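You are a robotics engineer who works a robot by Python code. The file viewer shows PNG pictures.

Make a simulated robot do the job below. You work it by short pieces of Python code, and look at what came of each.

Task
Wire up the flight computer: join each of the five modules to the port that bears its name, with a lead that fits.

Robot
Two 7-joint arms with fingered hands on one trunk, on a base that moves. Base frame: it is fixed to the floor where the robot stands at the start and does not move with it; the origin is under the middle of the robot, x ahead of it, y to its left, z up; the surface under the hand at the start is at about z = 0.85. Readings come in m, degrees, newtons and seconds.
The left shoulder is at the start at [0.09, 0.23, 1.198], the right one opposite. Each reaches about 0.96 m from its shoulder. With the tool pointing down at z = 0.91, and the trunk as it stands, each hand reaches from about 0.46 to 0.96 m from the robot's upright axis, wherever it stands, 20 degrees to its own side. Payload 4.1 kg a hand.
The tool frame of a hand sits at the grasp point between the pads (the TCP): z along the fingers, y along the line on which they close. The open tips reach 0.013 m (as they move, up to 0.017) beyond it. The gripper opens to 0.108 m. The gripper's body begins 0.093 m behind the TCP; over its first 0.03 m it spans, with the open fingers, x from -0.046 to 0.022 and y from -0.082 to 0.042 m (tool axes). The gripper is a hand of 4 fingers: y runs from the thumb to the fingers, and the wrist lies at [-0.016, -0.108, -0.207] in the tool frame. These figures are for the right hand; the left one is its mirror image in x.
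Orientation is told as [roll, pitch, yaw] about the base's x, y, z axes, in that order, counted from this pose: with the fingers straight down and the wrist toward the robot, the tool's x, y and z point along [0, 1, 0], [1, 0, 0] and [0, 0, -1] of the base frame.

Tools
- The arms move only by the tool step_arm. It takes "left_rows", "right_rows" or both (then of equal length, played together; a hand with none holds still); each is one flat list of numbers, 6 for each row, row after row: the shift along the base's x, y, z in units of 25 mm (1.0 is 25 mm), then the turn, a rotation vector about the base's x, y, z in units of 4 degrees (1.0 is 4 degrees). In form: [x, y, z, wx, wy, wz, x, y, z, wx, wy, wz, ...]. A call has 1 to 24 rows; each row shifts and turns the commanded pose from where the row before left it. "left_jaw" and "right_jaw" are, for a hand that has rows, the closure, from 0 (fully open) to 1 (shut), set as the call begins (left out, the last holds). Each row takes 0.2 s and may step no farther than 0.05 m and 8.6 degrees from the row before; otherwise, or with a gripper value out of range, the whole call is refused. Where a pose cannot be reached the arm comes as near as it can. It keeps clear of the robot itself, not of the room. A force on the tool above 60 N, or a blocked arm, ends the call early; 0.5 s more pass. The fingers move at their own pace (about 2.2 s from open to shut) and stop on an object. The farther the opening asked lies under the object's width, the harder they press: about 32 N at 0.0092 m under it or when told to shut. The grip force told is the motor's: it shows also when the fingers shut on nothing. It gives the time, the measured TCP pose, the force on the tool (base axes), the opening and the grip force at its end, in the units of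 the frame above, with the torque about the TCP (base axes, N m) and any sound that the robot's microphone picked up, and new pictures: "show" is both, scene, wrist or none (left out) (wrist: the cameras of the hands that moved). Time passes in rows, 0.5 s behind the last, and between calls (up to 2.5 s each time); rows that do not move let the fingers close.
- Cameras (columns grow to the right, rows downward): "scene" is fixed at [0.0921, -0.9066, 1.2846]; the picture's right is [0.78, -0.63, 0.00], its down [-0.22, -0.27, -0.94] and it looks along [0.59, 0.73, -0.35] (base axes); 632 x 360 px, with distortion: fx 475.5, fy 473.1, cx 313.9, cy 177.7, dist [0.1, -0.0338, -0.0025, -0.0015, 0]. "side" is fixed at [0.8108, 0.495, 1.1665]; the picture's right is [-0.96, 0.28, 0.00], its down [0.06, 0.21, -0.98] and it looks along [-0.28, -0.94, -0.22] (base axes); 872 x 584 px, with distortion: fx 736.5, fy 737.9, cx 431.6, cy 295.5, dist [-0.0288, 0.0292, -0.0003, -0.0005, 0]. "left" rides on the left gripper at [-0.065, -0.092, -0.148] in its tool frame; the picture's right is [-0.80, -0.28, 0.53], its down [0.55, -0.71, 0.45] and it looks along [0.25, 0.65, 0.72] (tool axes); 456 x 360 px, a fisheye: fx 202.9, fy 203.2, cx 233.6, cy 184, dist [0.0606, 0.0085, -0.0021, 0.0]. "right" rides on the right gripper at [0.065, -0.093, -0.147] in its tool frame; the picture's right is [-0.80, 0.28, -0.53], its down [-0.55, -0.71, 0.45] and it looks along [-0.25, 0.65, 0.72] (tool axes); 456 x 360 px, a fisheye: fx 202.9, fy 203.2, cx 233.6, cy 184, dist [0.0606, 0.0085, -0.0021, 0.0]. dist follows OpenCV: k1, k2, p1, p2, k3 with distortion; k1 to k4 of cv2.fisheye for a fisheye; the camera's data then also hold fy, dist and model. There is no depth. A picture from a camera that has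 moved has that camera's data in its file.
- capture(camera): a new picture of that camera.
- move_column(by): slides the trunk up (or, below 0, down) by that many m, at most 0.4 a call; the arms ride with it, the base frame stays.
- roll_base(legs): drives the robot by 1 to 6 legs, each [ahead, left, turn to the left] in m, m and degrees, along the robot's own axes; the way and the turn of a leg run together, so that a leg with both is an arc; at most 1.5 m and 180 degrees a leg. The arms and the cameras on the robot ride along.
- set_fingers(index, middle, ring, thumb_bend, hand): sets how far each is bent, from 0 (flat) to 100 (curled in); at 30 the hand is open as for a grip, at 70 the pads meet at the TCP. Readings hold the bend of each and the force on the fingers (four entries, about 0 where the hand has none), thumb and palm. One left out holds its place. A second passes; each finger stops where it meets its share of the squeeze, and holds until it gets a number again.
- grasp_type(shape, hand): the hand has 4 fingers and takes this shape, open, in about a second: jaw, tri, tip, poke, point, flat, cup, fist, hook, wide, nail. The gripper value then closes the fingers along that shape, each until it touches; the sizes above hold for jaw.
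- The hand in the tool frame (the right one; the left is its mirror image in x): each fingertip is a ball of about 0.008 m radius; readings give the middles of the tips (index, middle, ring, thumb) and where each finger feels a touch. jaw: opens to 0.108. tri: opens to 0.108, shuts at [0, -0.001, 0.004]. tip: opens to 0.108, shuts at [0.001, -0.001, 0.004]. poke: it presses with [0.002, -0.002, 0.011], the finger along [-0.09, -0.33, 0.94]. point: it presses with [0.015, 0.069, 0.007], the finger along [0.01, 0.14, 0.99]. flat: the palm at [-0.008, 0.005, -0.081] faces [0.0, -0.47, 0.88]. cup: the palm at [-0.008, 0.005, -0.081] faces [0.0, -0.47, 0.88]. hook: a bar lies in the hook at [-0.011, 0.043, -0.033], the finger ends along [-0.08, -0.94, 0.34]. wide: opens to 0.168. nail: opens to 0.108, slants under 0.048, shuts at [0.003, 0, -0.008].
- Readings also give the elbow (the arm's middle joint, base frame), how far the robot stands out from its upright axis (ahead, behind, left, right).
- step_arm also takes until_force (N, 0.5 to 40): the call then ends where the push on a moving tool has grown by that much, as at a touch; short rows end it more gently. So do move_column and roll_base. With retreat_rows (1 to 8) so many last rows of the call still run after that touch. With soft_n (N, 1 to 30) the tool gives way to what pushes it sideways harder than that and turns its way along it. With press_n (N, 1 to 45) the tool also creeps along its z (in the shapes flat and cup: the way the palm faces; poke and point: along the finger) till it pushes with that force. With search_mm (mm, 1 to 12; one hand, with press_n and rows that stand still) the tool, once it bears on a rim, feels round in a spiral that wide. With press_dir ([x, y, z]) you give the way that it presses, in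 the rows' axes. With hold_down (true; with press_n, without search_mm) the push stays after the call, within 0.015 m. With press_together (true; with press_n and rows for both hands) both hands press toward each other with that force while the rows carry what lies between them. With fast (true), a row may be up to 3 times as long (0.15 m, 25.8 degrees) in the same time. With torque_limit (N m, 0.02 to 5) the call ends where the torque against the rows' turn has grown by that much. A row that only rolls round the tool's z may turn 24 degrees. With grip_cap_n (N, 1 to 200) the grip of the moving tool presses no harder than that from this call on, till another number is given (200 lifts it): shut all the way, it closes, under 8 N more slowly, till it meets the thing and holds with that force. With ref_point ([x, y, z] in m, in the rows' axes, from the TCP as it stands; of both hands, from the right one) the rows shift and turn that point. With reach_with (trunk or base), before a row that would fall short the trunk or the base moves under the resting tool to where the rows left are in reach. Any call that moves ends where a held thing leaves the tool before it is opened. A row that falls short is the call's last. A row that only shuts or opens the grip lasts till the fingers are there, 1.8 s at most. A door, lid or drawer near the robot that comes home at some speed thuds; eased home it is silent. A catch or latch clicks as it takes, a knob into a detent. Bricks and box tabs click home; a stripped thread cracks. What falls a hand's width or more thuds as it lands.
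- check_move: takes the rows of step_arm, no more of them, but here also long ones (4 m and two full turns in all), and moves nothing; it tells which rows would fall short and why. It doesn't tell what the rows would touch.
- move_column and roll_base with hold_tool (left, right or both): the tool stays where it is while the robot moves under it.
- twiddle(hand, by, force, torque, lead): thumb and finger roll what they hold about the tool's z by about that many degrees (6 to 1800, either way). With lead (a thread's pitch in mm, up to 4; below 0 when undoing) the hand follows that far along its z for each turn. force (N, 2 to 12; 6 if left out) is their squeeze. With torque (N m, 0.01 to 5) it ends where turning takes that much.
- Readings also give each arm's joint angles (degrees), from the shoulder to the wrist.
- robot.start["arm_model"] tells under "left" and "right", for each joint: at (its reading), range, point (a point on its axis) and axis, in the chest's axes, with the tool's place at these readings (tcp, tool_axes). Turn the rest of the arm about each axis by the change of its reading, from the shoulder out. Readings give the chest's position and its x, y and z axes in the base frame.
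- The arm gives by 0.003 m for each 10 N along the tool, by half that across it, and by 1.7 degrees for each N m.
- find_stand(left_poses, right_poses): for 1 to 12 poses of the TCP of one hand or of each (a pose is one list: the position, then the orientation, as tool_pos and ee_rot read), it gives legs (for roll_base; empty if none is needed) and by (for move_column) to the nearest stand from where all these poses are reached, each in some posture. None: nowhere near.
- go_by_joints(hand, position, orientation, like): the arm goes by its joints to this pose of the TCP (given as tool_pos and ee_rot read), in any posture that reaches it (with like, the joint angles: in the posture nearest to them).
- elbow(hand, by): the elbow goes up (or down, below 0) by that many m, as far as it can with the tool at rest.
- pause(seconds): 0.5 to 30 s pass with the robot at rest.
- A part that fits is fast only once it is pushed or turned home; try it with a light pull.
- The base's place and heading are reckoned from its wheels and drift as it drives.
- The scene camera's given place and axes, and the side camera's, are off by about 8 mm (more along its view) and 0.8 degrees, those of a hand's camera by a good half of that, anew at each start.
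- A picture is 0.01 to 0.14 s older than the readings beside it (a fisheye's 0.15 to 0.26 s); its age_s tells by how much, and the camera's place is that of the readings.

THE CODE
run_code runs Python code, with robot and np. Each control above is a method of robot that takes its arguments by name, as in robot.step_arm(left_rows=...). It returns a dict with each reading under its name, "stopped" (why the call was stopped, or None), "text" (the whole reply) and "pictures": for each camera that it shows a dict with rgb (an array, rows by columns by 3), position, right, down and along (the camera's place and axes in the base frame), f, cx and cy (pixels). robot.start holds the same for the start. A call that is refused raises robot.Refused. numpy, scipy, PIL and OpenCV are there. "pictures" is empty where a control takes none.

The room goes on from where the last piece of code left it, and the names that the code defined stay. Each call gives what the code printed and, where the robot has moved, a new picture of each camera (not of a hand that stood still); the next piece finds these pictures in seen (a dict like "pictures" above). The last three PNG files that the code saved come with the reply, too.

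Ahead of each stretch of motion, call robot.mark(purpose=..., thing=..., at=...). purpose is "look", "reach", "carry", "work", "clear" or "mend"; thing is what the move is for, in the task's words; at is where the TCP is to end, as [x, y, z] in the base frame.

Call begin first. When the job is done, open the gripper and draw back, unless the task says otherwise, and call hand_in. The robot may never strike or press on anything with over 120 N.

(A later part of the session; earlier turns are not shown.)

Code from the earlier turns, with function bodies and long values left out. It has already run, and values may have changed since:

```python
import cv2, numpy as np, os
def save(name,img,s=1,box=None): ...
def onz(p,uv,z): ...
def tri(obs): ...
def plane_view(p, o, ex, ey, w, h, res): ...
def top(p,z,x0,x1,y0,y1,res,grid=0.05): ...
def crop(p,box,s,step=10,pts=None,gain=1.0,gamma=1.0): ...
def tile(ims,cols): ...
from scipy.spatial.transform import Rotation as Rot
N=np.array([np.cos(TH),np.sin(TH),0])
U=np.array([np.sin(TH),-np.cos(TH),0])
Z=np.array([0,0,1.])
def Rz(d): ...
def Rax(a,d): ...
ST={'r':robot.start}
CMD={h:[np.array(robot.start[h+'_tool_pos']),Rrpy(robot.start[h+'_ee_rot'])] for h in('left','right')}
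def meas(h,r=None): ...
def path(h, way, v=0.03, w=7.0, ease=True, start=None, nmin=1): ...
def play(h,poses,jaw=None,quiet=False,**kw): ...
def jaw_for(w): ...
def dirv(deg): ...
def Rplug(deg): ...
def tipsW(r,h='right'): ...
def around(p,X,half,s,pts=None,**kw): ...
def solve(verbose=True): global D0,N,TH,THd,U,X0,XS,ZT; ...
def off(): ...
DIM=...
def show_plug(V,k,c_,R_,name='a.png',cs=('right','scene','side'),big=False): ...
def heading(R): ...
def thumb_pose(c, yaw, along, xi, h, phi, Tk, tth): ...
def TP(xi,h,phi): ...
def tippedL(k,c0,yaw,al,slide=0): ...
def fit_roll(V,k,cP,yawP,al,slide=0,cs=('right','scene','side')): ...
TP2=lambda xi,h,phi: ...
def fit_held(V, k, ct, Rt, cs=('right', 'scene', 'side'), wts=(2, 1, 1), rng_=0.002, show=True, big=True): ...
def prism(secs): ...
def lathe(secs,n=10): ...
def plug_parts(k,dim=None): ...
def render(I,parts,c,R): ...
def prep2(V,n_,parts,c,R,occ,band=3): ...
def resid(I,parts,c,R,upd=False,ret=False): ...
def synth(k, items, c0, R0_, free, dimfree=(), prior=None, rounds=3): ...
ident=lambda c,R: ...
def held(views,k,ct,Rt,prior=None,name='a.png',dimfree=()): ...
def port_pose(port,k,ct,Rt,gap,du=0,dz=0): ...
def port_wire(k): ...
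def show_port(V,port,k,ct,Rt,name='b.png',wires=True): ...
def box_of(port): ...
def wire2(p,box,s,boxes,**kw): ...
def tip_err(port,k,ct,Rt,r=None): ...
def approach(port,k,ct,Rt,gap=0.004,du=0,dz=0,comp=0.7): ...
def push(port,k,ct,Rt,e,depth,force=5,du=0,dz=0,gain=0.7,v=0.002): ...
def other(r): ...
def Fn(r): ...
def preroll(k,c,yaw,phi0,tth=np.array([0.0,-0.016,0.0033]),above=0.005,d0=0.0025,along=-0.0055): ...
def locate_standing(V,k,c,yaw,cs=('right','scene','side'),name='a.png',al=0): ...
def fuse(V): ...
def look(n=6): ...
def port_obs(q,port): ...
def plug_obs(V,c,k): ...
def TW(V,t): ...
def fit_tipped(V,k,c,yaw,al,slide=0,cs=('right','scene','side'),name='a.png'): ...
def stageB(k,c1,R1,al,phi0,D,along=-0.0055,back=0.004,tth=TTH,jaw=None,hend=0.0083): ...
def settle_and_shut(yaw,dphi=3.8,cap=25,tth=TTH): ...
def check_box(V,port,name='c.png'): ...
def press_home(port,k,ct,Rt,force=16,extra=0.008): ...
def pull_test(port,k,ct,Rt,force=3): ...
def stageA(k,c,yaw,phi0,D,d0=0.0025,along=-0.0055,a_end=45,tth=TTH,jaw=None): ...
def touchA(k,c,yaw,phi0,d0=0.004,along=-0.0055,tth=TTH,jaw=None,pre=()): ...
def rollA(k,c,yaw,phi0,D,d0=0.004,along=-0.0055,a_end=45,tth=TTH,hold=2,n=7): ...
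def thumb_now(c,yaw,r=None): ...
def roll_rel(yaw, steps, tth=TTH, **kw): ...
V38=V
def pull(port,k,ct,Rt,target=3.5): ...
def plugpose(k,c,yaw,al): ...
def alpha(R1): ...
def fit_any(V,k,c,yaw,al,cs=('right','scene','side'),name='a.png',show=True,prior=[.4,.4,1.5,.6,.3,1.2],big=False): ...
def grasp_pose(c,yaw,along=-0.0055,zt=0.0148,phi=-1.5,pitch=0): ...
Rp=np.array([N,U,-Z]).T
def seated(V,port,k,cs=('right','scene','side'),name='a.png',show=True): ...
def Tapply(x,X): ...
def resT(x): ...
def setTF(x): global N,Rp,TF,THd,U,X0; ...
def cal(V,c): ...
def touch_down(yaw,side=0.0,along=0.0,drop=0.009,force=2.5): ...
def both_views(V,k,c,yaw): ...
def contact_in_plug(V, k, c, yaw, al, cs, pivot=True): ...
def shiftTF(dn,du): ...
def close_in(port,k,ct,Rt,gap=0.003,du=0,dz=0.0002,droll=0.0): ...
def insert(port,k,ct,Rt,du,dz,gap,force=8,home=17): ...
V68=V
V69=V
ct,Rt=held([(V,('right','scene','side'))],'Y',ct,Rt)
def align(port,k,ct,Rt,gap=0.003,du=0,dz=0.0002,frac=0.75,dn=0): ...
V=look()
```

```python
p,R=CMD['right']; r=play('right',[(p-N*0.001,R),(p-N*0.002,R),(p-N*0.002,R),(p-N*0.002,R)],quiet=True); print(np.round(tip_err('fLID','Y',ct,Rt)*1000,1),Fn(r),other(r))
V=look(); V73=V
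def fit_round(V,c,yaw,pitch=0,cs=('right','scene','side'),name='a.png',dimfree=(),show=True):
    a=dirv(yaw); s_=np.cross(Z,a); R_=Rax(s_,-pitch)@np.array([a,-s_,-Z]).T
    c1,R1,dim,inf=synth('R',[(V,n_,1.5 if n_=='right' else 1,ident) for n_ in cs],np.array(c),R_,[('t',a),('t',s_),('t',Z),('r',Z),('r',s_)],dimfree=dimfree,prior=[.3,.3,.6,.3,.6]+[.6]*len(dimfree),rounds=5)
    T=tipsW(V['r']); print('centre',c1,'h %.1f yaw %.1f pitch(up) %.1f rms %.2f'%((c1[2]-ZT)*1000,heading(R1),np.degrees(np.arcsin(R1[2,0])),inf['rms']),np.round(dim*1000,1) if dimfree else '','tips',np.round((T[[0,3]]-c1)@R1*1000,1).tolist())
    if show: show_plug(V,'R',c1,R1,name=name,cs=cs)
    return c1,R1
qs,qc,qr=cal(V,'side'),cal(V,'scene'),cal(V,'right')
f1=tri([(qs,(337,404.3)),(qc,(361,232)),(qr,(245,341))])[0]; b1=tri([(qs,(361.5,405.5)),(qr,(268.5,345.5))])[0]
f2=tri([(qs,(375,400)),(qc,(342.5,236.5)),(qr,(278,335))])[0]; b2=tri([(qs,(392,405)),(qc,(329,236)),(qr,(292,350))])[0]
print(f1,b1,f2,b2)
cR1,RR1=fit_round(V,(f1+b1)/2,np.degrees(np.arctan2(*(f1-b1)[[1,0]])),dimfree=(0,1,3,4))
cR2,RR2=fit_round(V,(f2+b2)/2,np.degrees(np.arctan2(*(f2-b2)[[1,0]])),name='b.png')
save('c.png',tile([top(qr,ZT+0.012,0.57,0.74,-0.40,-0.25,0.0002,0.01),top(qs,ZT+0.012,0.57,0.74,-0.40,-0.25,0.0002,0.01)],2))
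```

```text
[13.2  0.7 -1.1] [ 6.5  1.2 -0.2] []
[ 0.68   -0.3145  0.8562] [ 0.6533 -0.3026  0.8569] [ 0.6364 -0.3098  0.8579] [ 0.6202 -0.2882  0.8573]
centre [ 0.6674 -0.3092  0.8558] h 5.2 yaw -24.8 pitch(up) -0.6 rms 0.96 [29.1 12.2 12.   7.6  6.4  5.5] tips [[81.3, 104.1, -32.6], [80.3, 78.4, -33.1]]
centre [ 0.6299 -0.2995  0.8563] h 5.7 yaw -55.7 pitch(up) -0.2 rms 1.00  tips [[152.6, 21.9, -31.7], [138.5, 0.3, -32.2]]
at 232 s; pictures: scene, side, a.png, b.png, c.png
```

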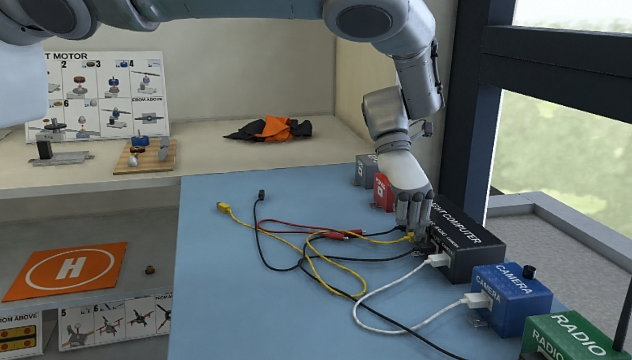

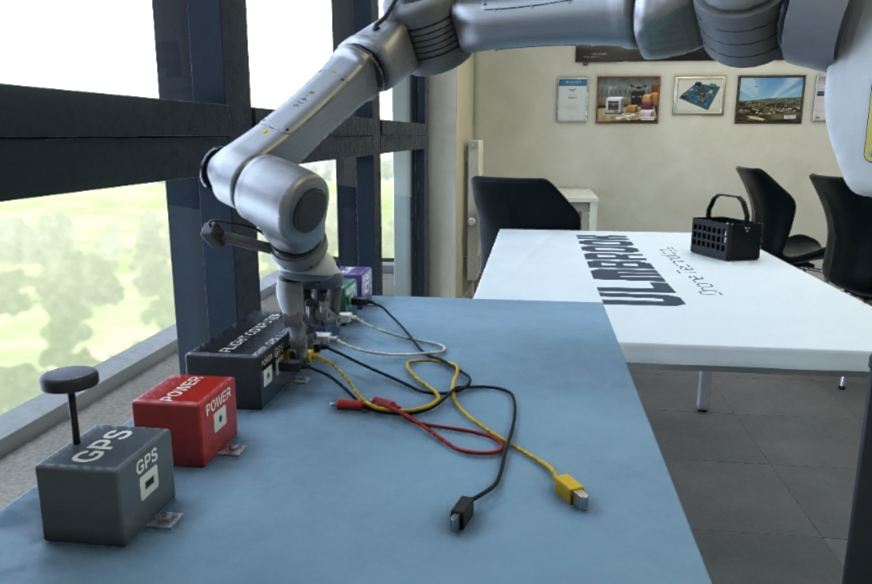

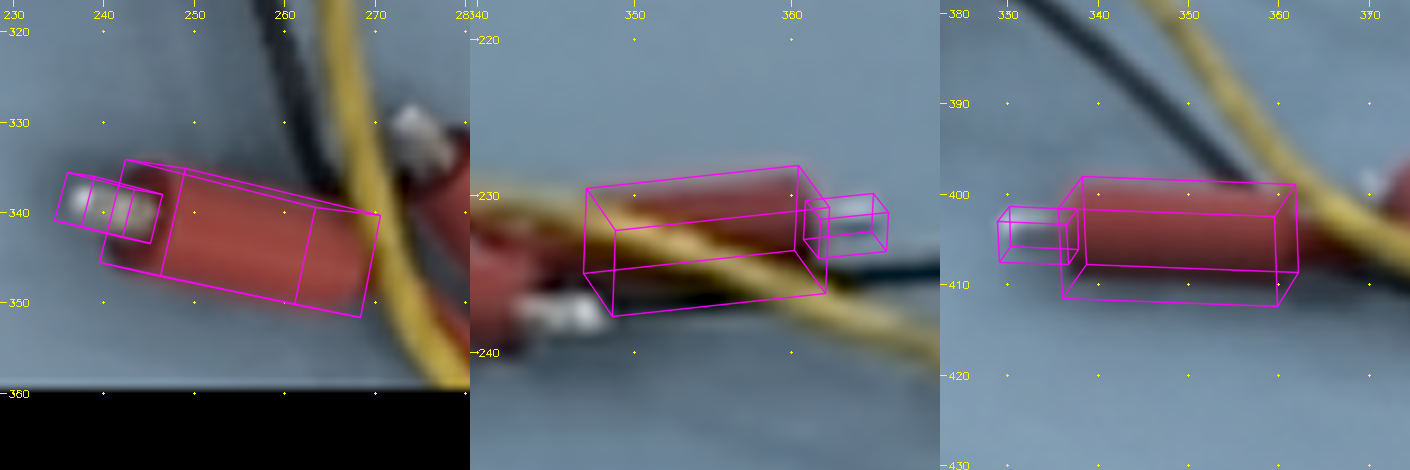

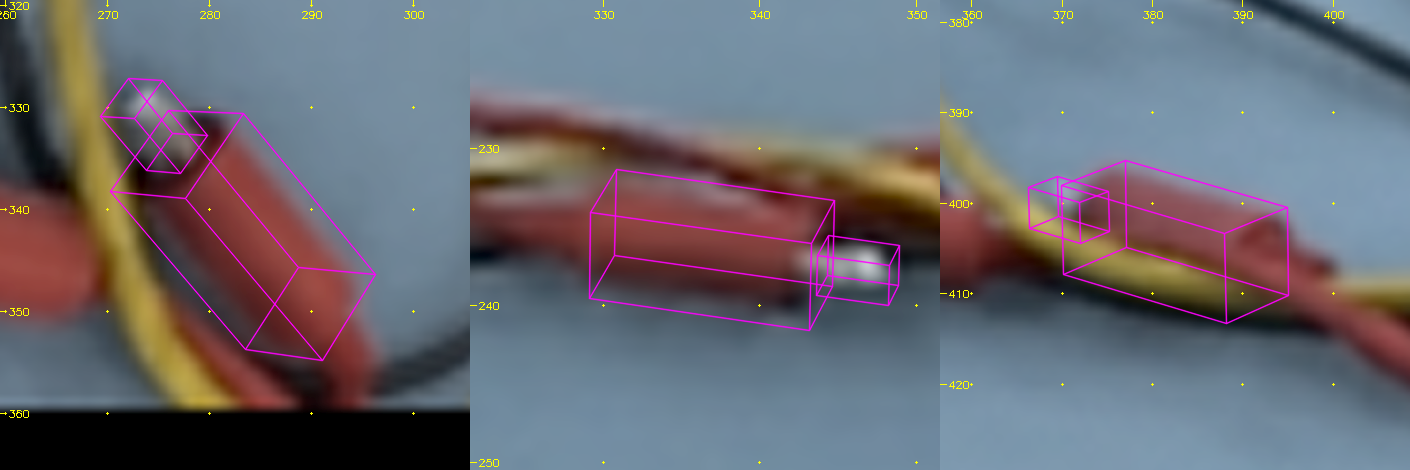

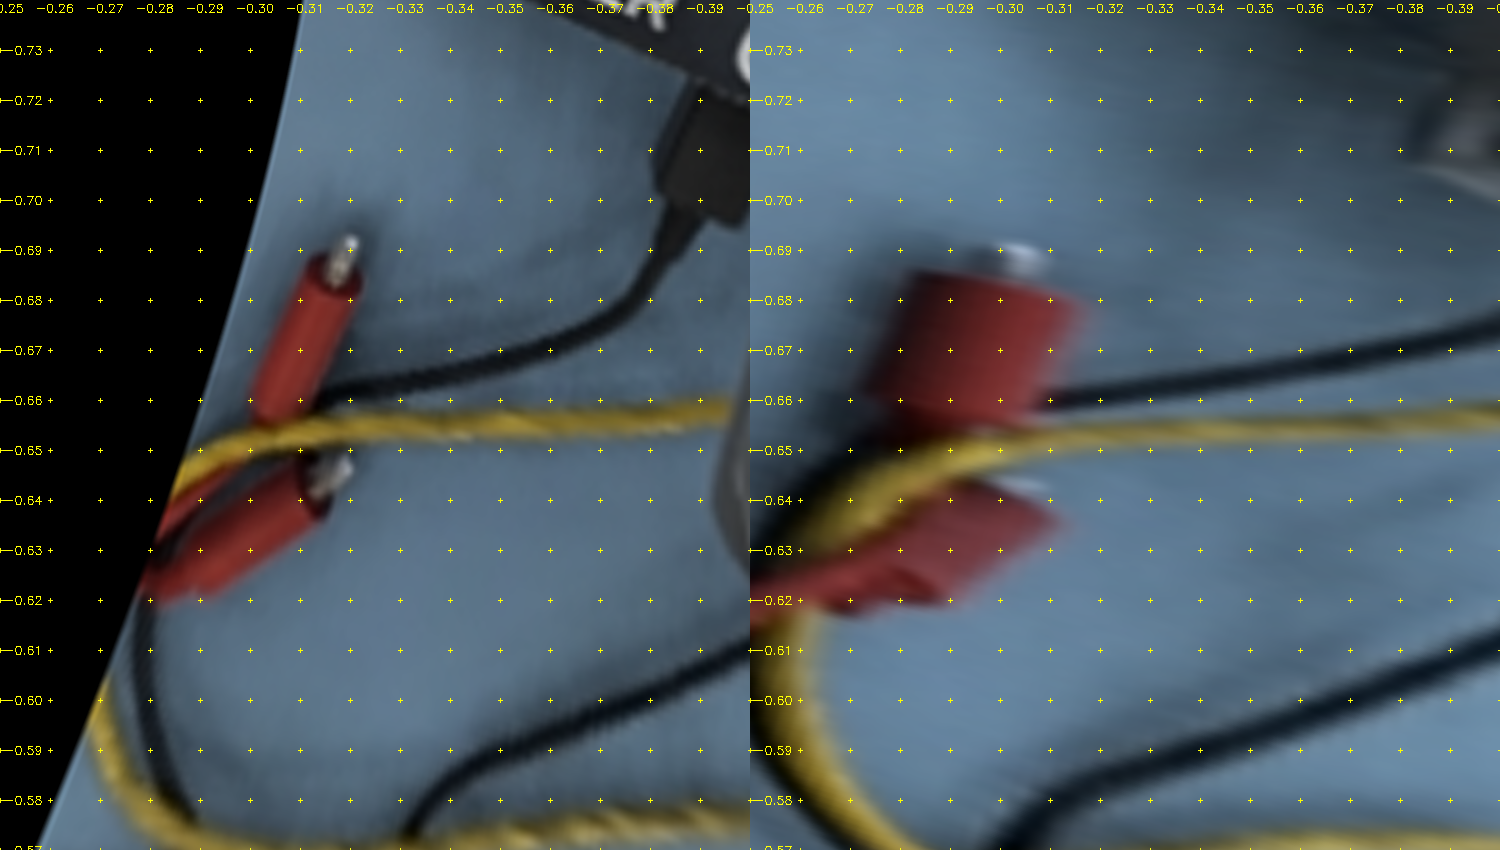

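```python
ims=[]
for k_ in ('V2','V3','V4','V5','V6'):
    v=globals()[k_]; r_=v['r']; print(k_,r_['right_shape'],r_['right_width'],r_['right_fingertips'],r_['right_bend'],r_.get('right_touch'))
for k_ in ('V4','V6'):
    v=globals()[k_]; T=tipsW(v['r']); p,R=meas('right',v['r'])
    ims+= [around(cal(v,'scene'),T[[0,3]].mean(0)+Z*0.01,32,9,pts=np.vstack([T[[0,3]],p]),step=0),around(cal(v,'side'),T[[0,3]].mean(0)+Z*0.01,32,9,pts=np.vstack([T[[0,3]],p]),step=0),around(cal(v,'right'),T[[0,3]].mean(0),48,6,pts=np.vstack([T[[0,3]],p]),step=0)]
save('a.png',tile(ims,3))
T=tipsW(V68['r']); save('b.png',tile([around(cal(V68,'side'),T[[0,3]].mean(0)+Z*0.012,48,9,pts=T[[0,3]],step=0,gamma=0.7),around(cal(V38,'side'),tipsW(V38['r'])[[0,3]].mean(0)+Z*0.012,27,16,pts=tipsW(V38['r'])[[0,3]],step=0,gamma=0.7)],2))
```

```text
V2 nail 0.0329 [[0.0008, 0.0237, -0.0066], [-0.0095, -0.0049, -0.0502], [-0.0275, -0.0079, -0.06], [-0.0015, -0.0262, -0.0085]] [66.0, 93.0, 95.0, 30.0] None
V3 nail 0.0334 [[0.001, 0.0248, -0.0073], [-0.0095, -0.0049, -0.0502], [-0.0269, -0.0074, -0.0602], [-0.0015, -0.0262, -0.0085]] [65.0, 93.0, 95.0, 28.0] None
V4 nail 0.0179 [[0.0028, 0.017, -0.0072], [-0.0095, -0.0041, -0.052], [-0.0265, -0.0083, -0.0599], [0.0009, -0.0164, -0.0083]] [71.0, 93.0, 95.0, 30.0] None
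V5 nail 0.0188 [[0.0024, 0.0174, -0.0078], [-0.0095, -0.0041, -0.052], [-0.0265, -0.0083, -0.0599], [0.0008, -0.0175, -0.0093]] [71.0, 93.0, 95.0, 30.0] None
V6 nail 0.0191 [[0.0024, 0.0174, -0.0078], [-0.0095, -0.0041, -0.052], [-0.0265, -0.0083, -0.0599], [0.0008, -0.0175, -0.0093]] [71.0, 93.0, 95.0, 30.0] None
at 232 s; pictures: a.png, b.png
```

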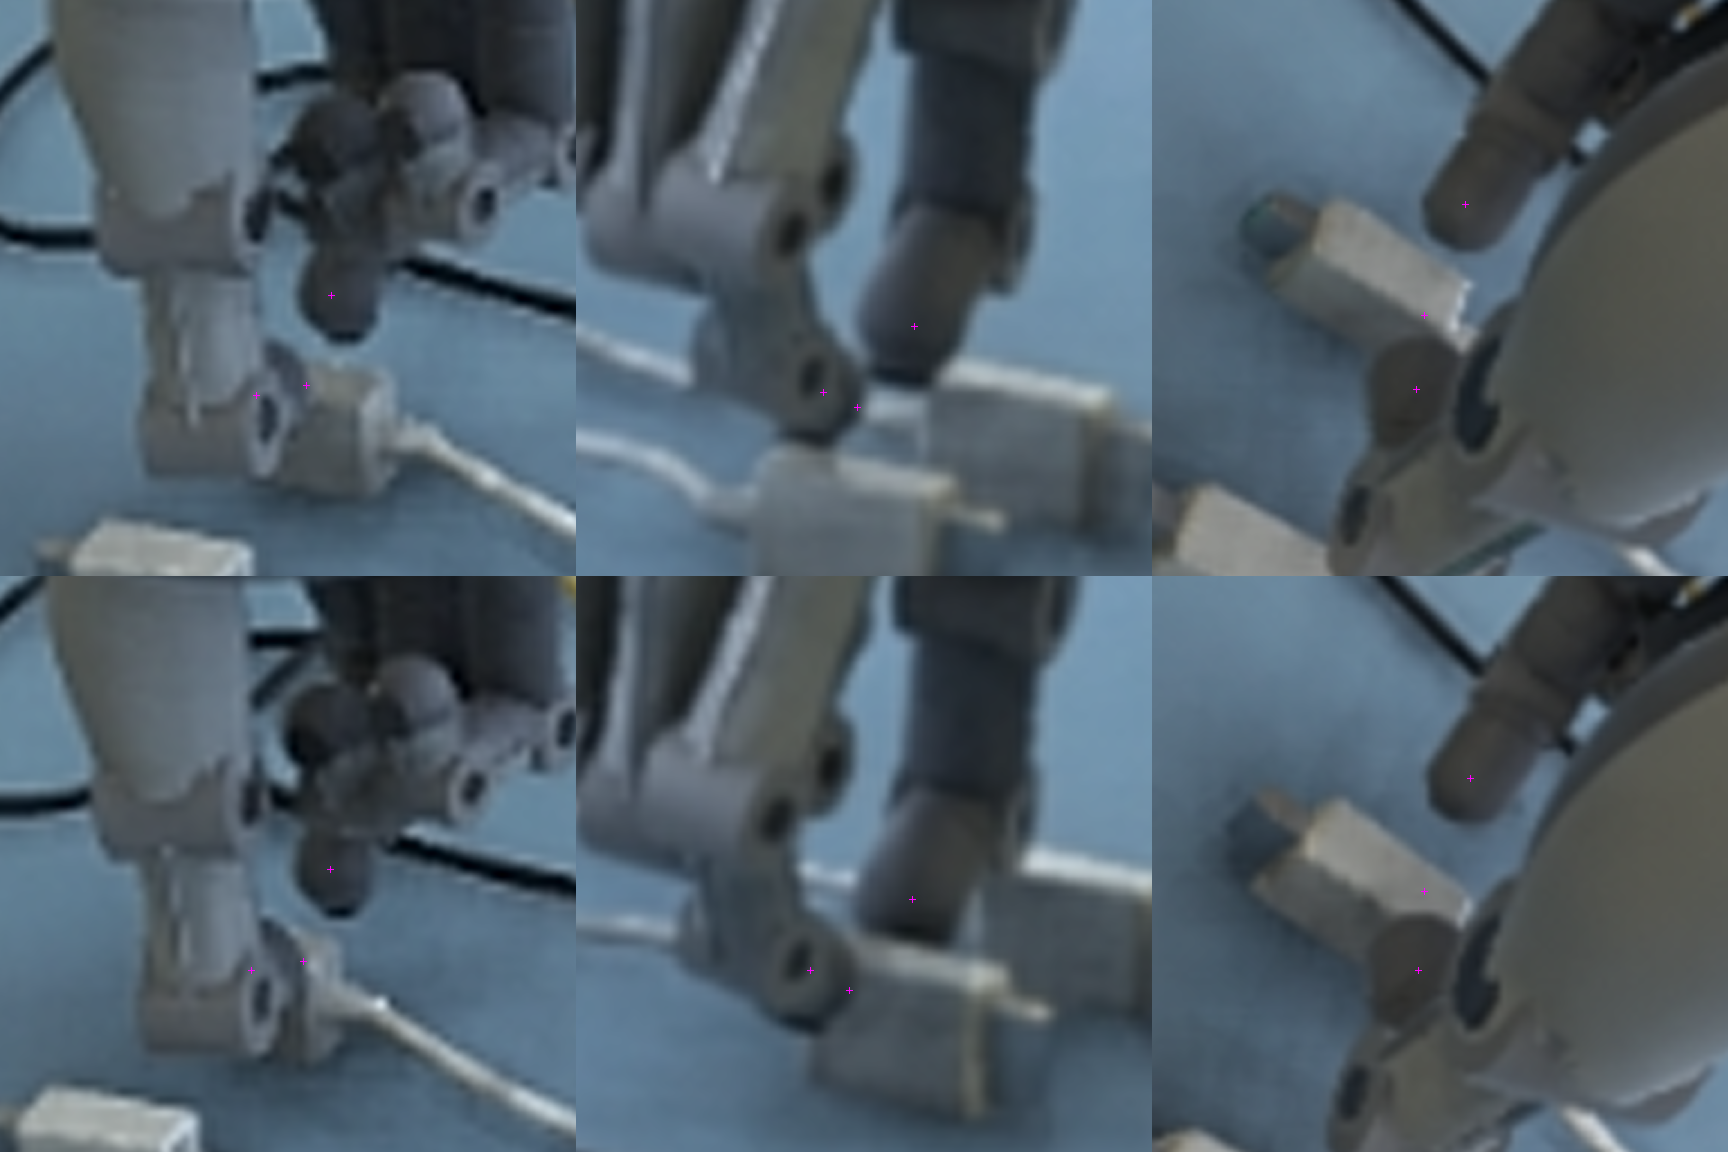

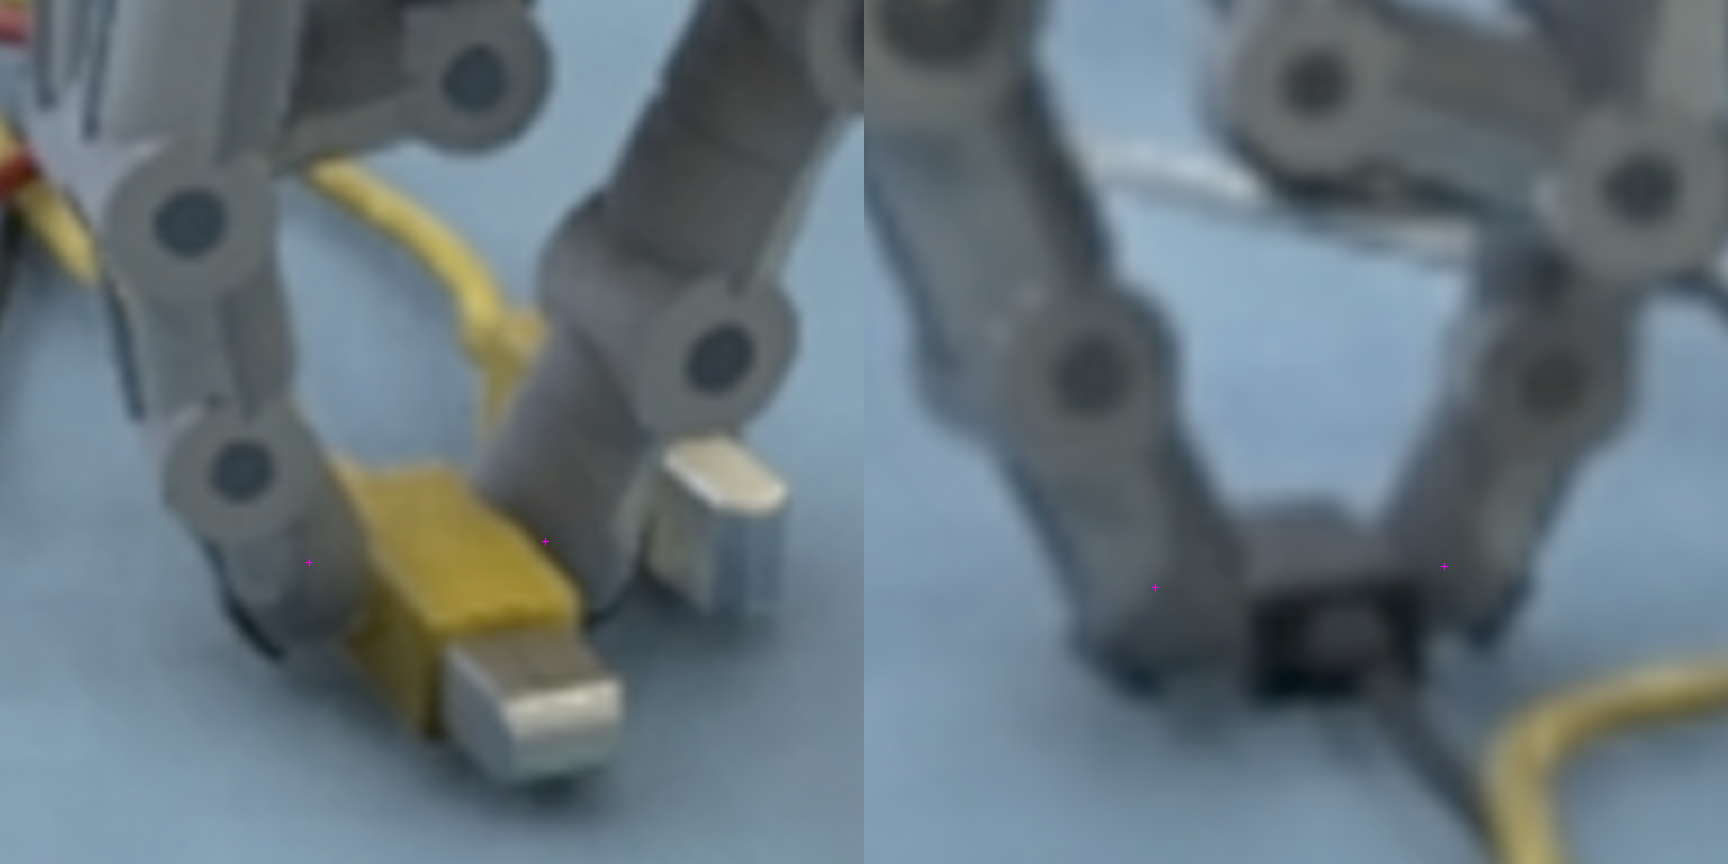

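```python
DIM['R']=(0.0285,0.012,0.012,0.0085,0.0058,0.0058)
p,R=CMD['right']; p1=p+N*0.002; up=p1+Z*0.042-N*0.022
robot.mark(purpose='clear',thing='LIDAR lead plug in the flight computer',at=[float(v) for v in up])
r=play('right',[(p1,R)]*2,jaw=jaw_for(0.021),grip_cap_n=4,quiet=True); print(r['right_width'],Fn(r),other(r))
r=play('right',path('right',[(p1+Z*0.024-N*0.004,R),(up,R)],v=0.016),quiet=True)
yR1=heading(RR1); aR=dirv(yR1)
def nail_pose(c,yaw,along,h,phi=0):
    R=Rax(dirv(yaw),phi)@Rplug(yaw); return np.array([c[0],c[1],ZT+h])+dirv(yaw)*along-R@np.array([0.0018,0,0]),R
robot.mark(purpose='reach',thing='POWER lead plug',at=[float(v) for v in nail_pose(cR1,yR1,-0.005,0.001)[0]])
r=robot.grasp_type(shape='nail',hand='right'); ST['r']=r; print(r['right_shape'],r['right_width'],r['stopped'])
hov=nail_pose(cR1,yR1,0.009,0.026)
ps=path('right',[(hov[0]+Z*0.035+U*0.02,hov[1]),hov],v=0.016,nmin=10)
r=play('right',ps,jaw=jaw_for(0.022))
V=look(); V74=V
cR1,RR1=fit_round(V,cR1,yR1)
save('b.png',crop(cal(V,'right'),(150,150,330,330),6,step=0,gamma=0.8))
```

```text
0.0177 [0.1 0.9 0.1] []
nail 0.1018 None
t 238.4 stopped None | pos [0.6746, -0.3117, 0.8752] nu [ 0.7431 -0.0053  0.8752] rot [0.2, 0.2, -114.3] | err mm [ 0.6  0.5 -1.4]
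   F [0.2, -0.3, 0.5] T [0.02, -0.02, -0.02] w 0.0222 grip 0.1 ff [0.0, 0.0, 0.0, 0.0, 0.1, 0.0] tips [[0.0017, 0.0184, -0.0067], [-0.009, -0.0036, -0.0497], [-0.0271, -0.008, -0.059], [-0.0005, -0.0191, -0.0088]] q [36.1, 83.7, -64.3, 93.4, -104.5, 95.6, -14.1]
   extra {"right joints allow a turn about the tool's z of": [350.0, -150.0]}
centre [ 0.6681 -0.309   0.8558] h 5.2 yaw -23.7 pitch(up) 0.1 rms 0.92  tips [[8.6, 18.8, -25.6], [6.8, -18.7, -27.8]]
at 238 s; pictures: scene, right, side, a.png, b.png
```

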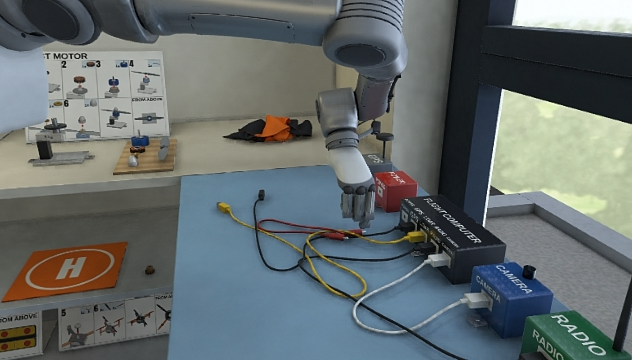

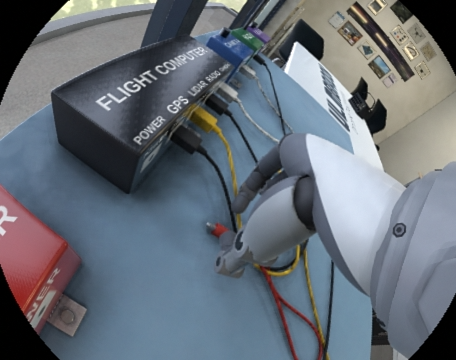

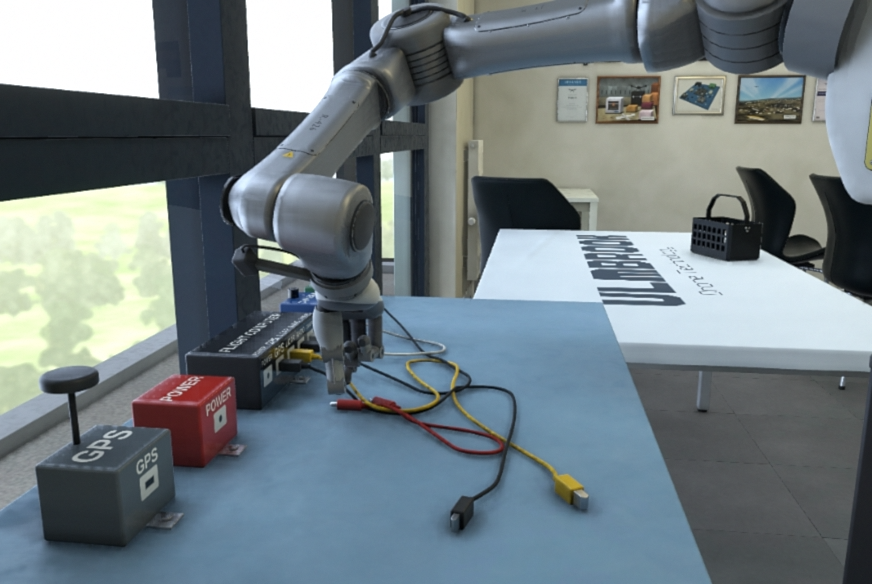

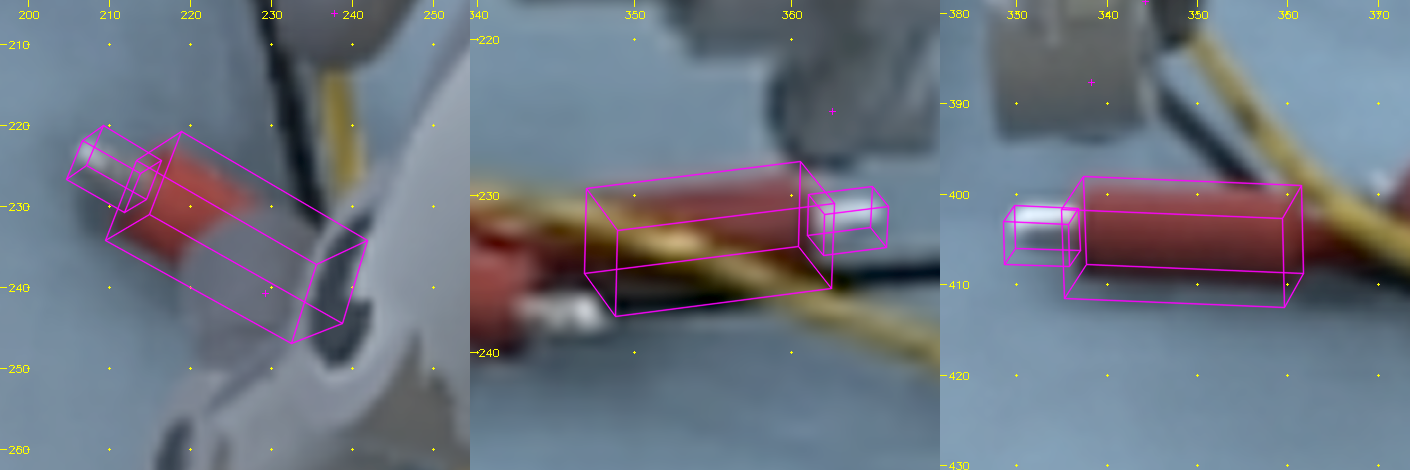

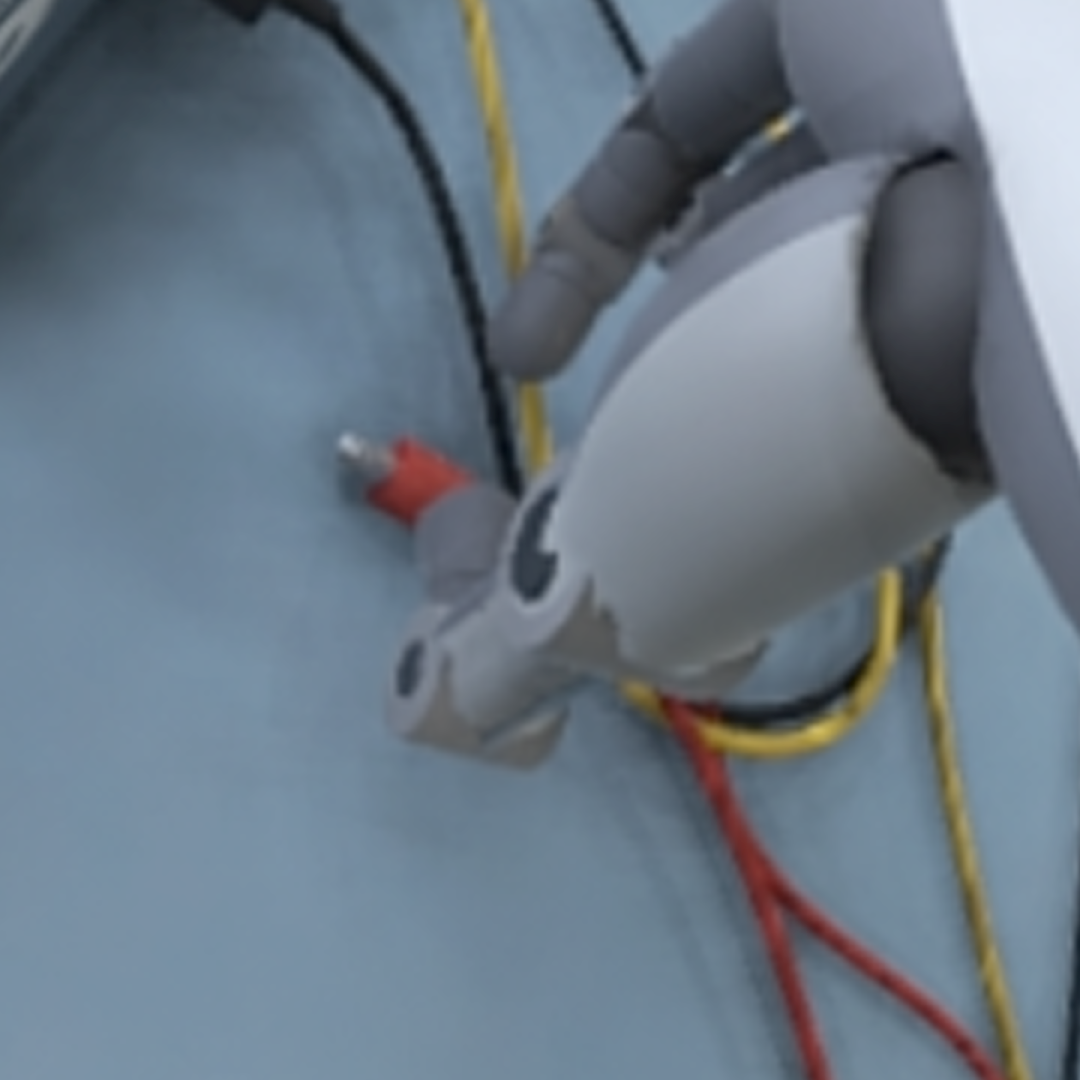

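```python
yR1=heading(RR1); aR=dirv(yR1); p,R=CMD['right']; R2=Rz(0.4)@R
p1=p-Z*0.0205+aR*0.001; p2=p1-aR*0.0135-Z*0.001
r=play('right',path('right',[(p1+Z*0.003,R2),(p1-aR*0.003,R2),(p2,R2)],v=0.005,ease=False),until_force=4)
T=tipsW(r); print(np.round((T[[0,3]]-cR1)@RR1*1000,1),r.get('right_touch'))
V=look(); V75=V
cR1,RR1=fit_round(V,cR1,yR1)
save('b.png',tile([crop(cal(V,'right'),(180,170,300,290),6,step=0,gamma=0.8),around(cal(V,'side'),cR1,45,8,step=0,gamma=0.8),around(cal(V,'scene'),cR1,36,10,step=0,gamma=0.8)],2))
```

```text
t 240.3 stopped None | pos [0.6626, -0.3066, 0.8562] nu [ 0.7301 -0.0048  0.8562] rot [0.2, 0.1, -114.3] | err mm [0.1 0.6 1.1]
   F [0.3, -0.1, 0.4] T [0.0, 0.02, 0.04] w 0.0231 grip 0.0 ff [0.0, 0.1, 0.0, 0.1, 0.0, 0.0] tips [[0.0019, 0.0188, -0.0072], [-0.009, -0.0036, -0.0497], [-0.0271, -0.008, -0.059], [-0.0005, -0.0191, -0.0088]] q [34.8, 82.0, -65.0, 93.8, -105.7, 94.4, -11.9]
   extra {"right joints allow a turn about the tool's z of": [350.0, -150.0]}
[[ -4.3  18.9  -7.5]
 [ -6.3 -19.   -9.2]] None
centre [ 0.6645 -0.3102  0.8565] h 5.9 yaw -27.1 pitch(up) -0.4 rms 0.86  tips [[-0.5, 16.5, -6.7], [-4.8, -21.2, -8.3]]
at 240 s; pictures: scene, right, side, a.png, b.png
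```

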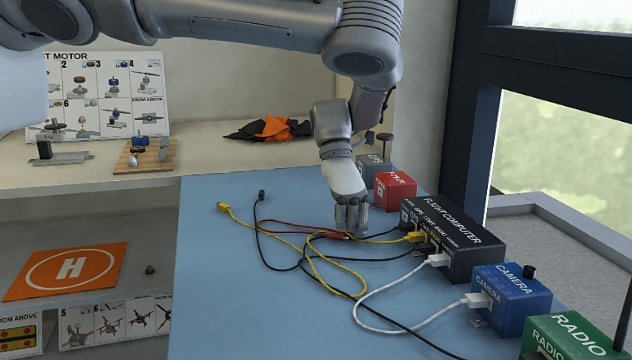

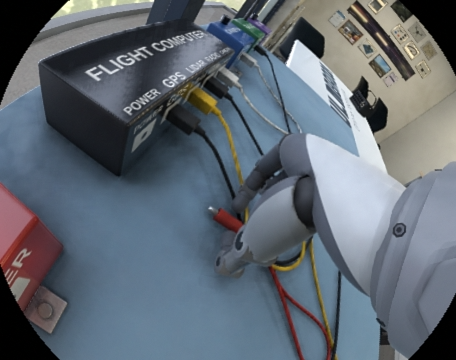

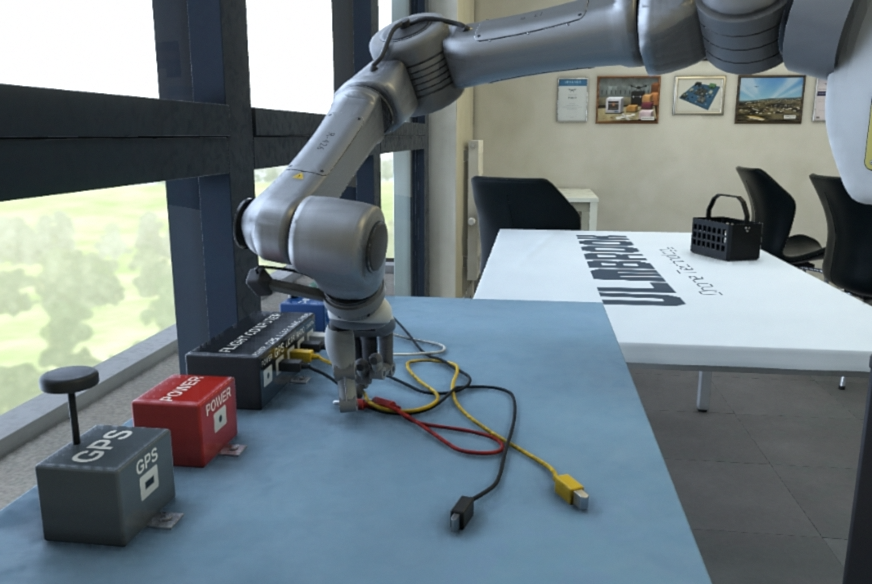

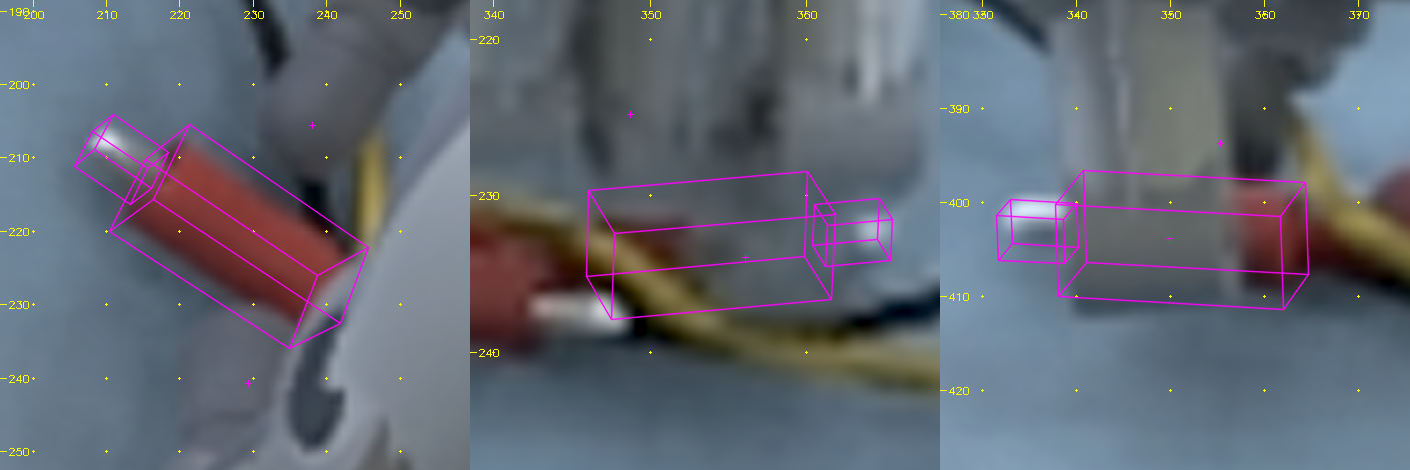

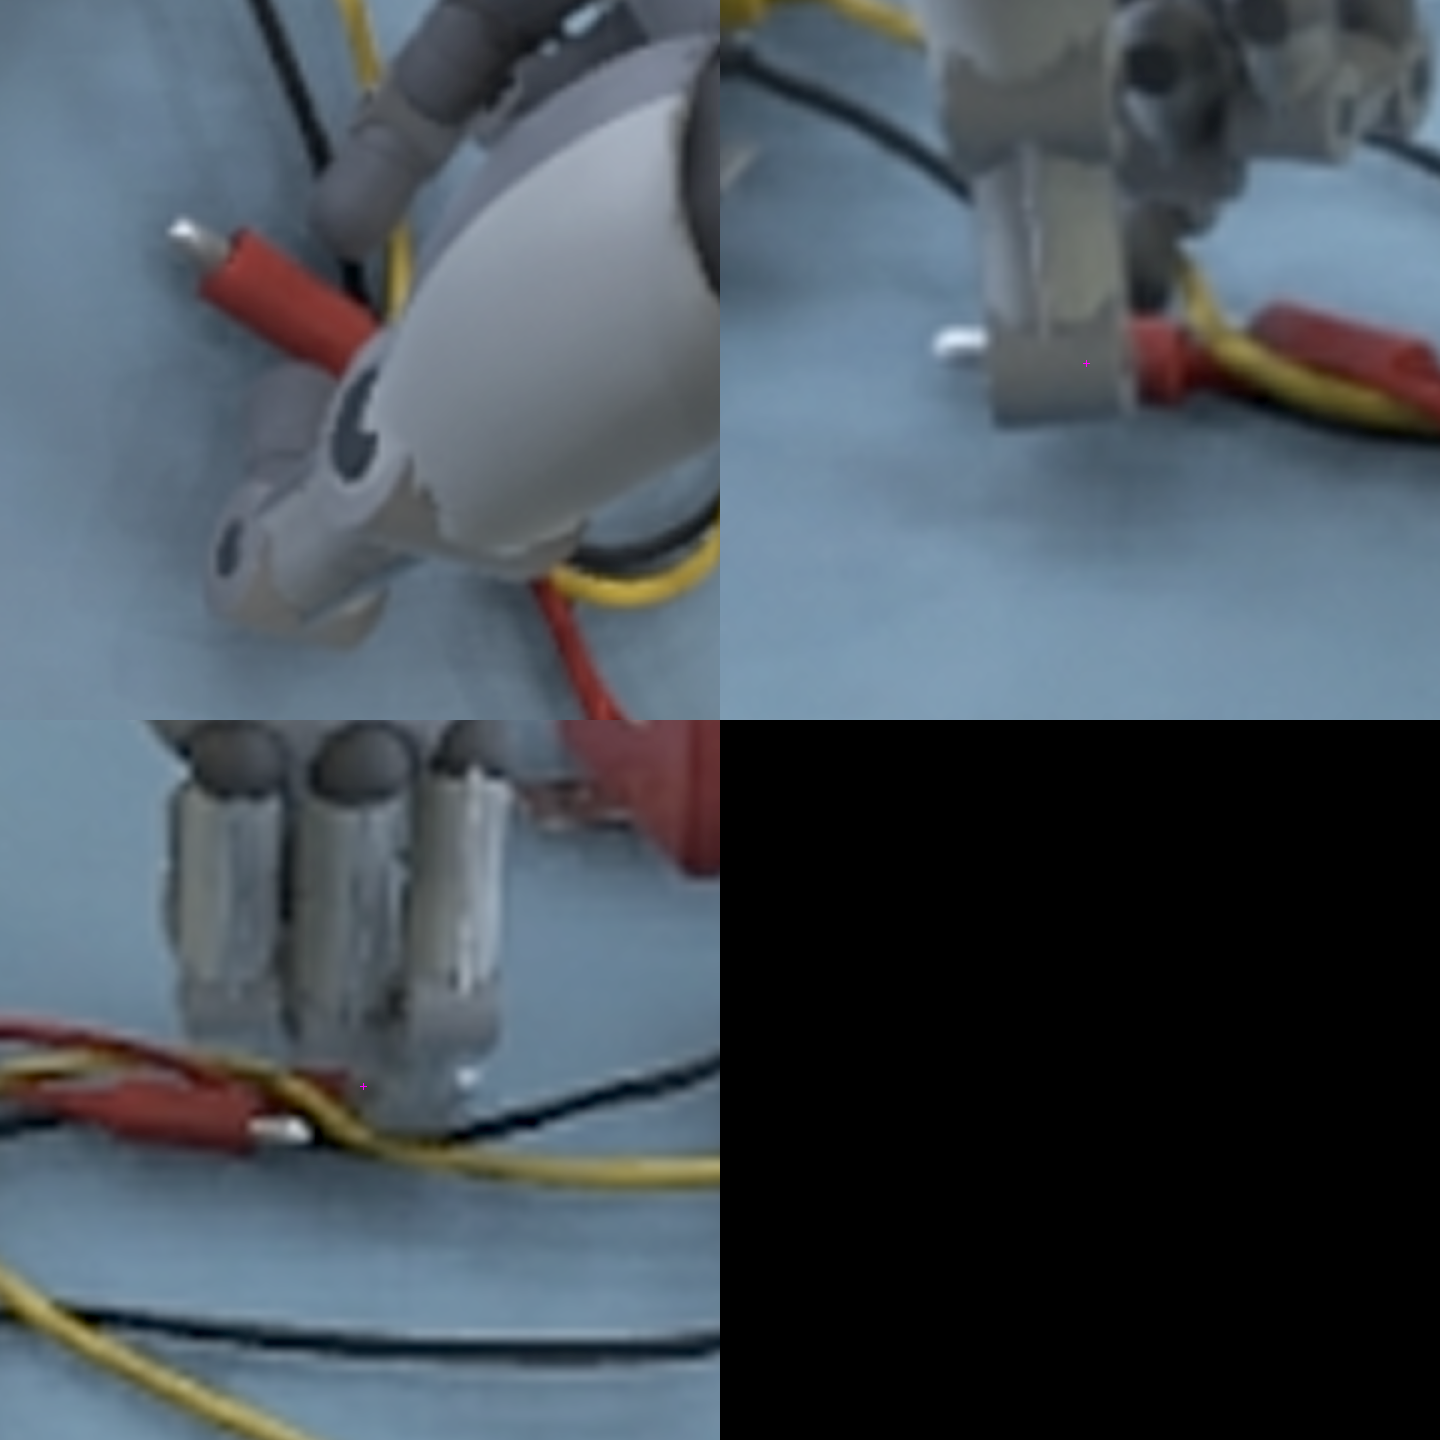

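```python
q=cal(V,'right'); qs=cal(V,'side'); qc=cal(V,'scene')
for uv in ((222,170),(228,183),(233.5,196),(238,214),(240,220)):
    print(uv,[np.round((onz(q,uv,ZT+h)-cR1)@RR1*1000,1).tolist() for h in (0.002,0.006,0.012)])
for a_,b_ in (((229,186),(330,374.5)),):
    pass
# black cord in the scene and side pictures, projected on planes, in the plug's frame (x ahead, y right)
def pv(q,h,res=0.0001):
    o=cR1+RR1[:,0]*0.03-RR1[:,1]*0.03; o[2]=ZT+h
    im=plane_view(q,o,RR1[:,1]*[1,1,0],-RR1[:,0]*[1,1,0],0.08,0.07,res).copy()
    for x in range(-30,51,10):
        for y in range(-40,31,10): cv2.drawMarker(im,(int((x+30)*10),int((30-y)*10)),(255,255,0),0,6,1)
        cv2.putText(im,str(x),(int((x+30)*10)-8,12),0,0.4,(255,255,0),1)
    for y in range(-40,31,10): cv2.putText(im,str(y),(2,int((30-y)*10)+4),0,0.4,(255,255,0),1)
    for t in (tipsW(V['r'])[[0,3]]-cR1)@RR1*1000: cv2.circle(im,(int((t[1]+30)*10),int((30-t[0])*10)),80,(255,0,255),1)
    return im
save('a.png',tile([pv(q,0.003),pv(cal(V74,'right'),0.003),pv(q,0.008),pv(cal(V74,'right'),0.008)],2))
```

```text
(222, 170) [[28.0, 51.6, 3.7], [28.7, 47.8, -0.3], [29.8, 42.0, -6.3]]
(228, 183) [[15.6, 41.7, 3.8], [16.6, 38.1, -0.2], [18.1, 32.7, -6.2]]
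(233.5, 196) [[4.1, 31.7, 3.9], [5.4, 28.3, -0.1], [7.4, 23.3, -6.1]]
(238, 214) [[-8.0, 16.1, 4.0], [-6.4, 13.1, -0.0], [-3.9, 8.7, -6.1]]
(240, 220) [[-12.4, 11.4, 4.0], [-10.6, 8.6, -0.0], [-8.0, 4.4, -6.0]]
at 240 s; pictures: a.png
```

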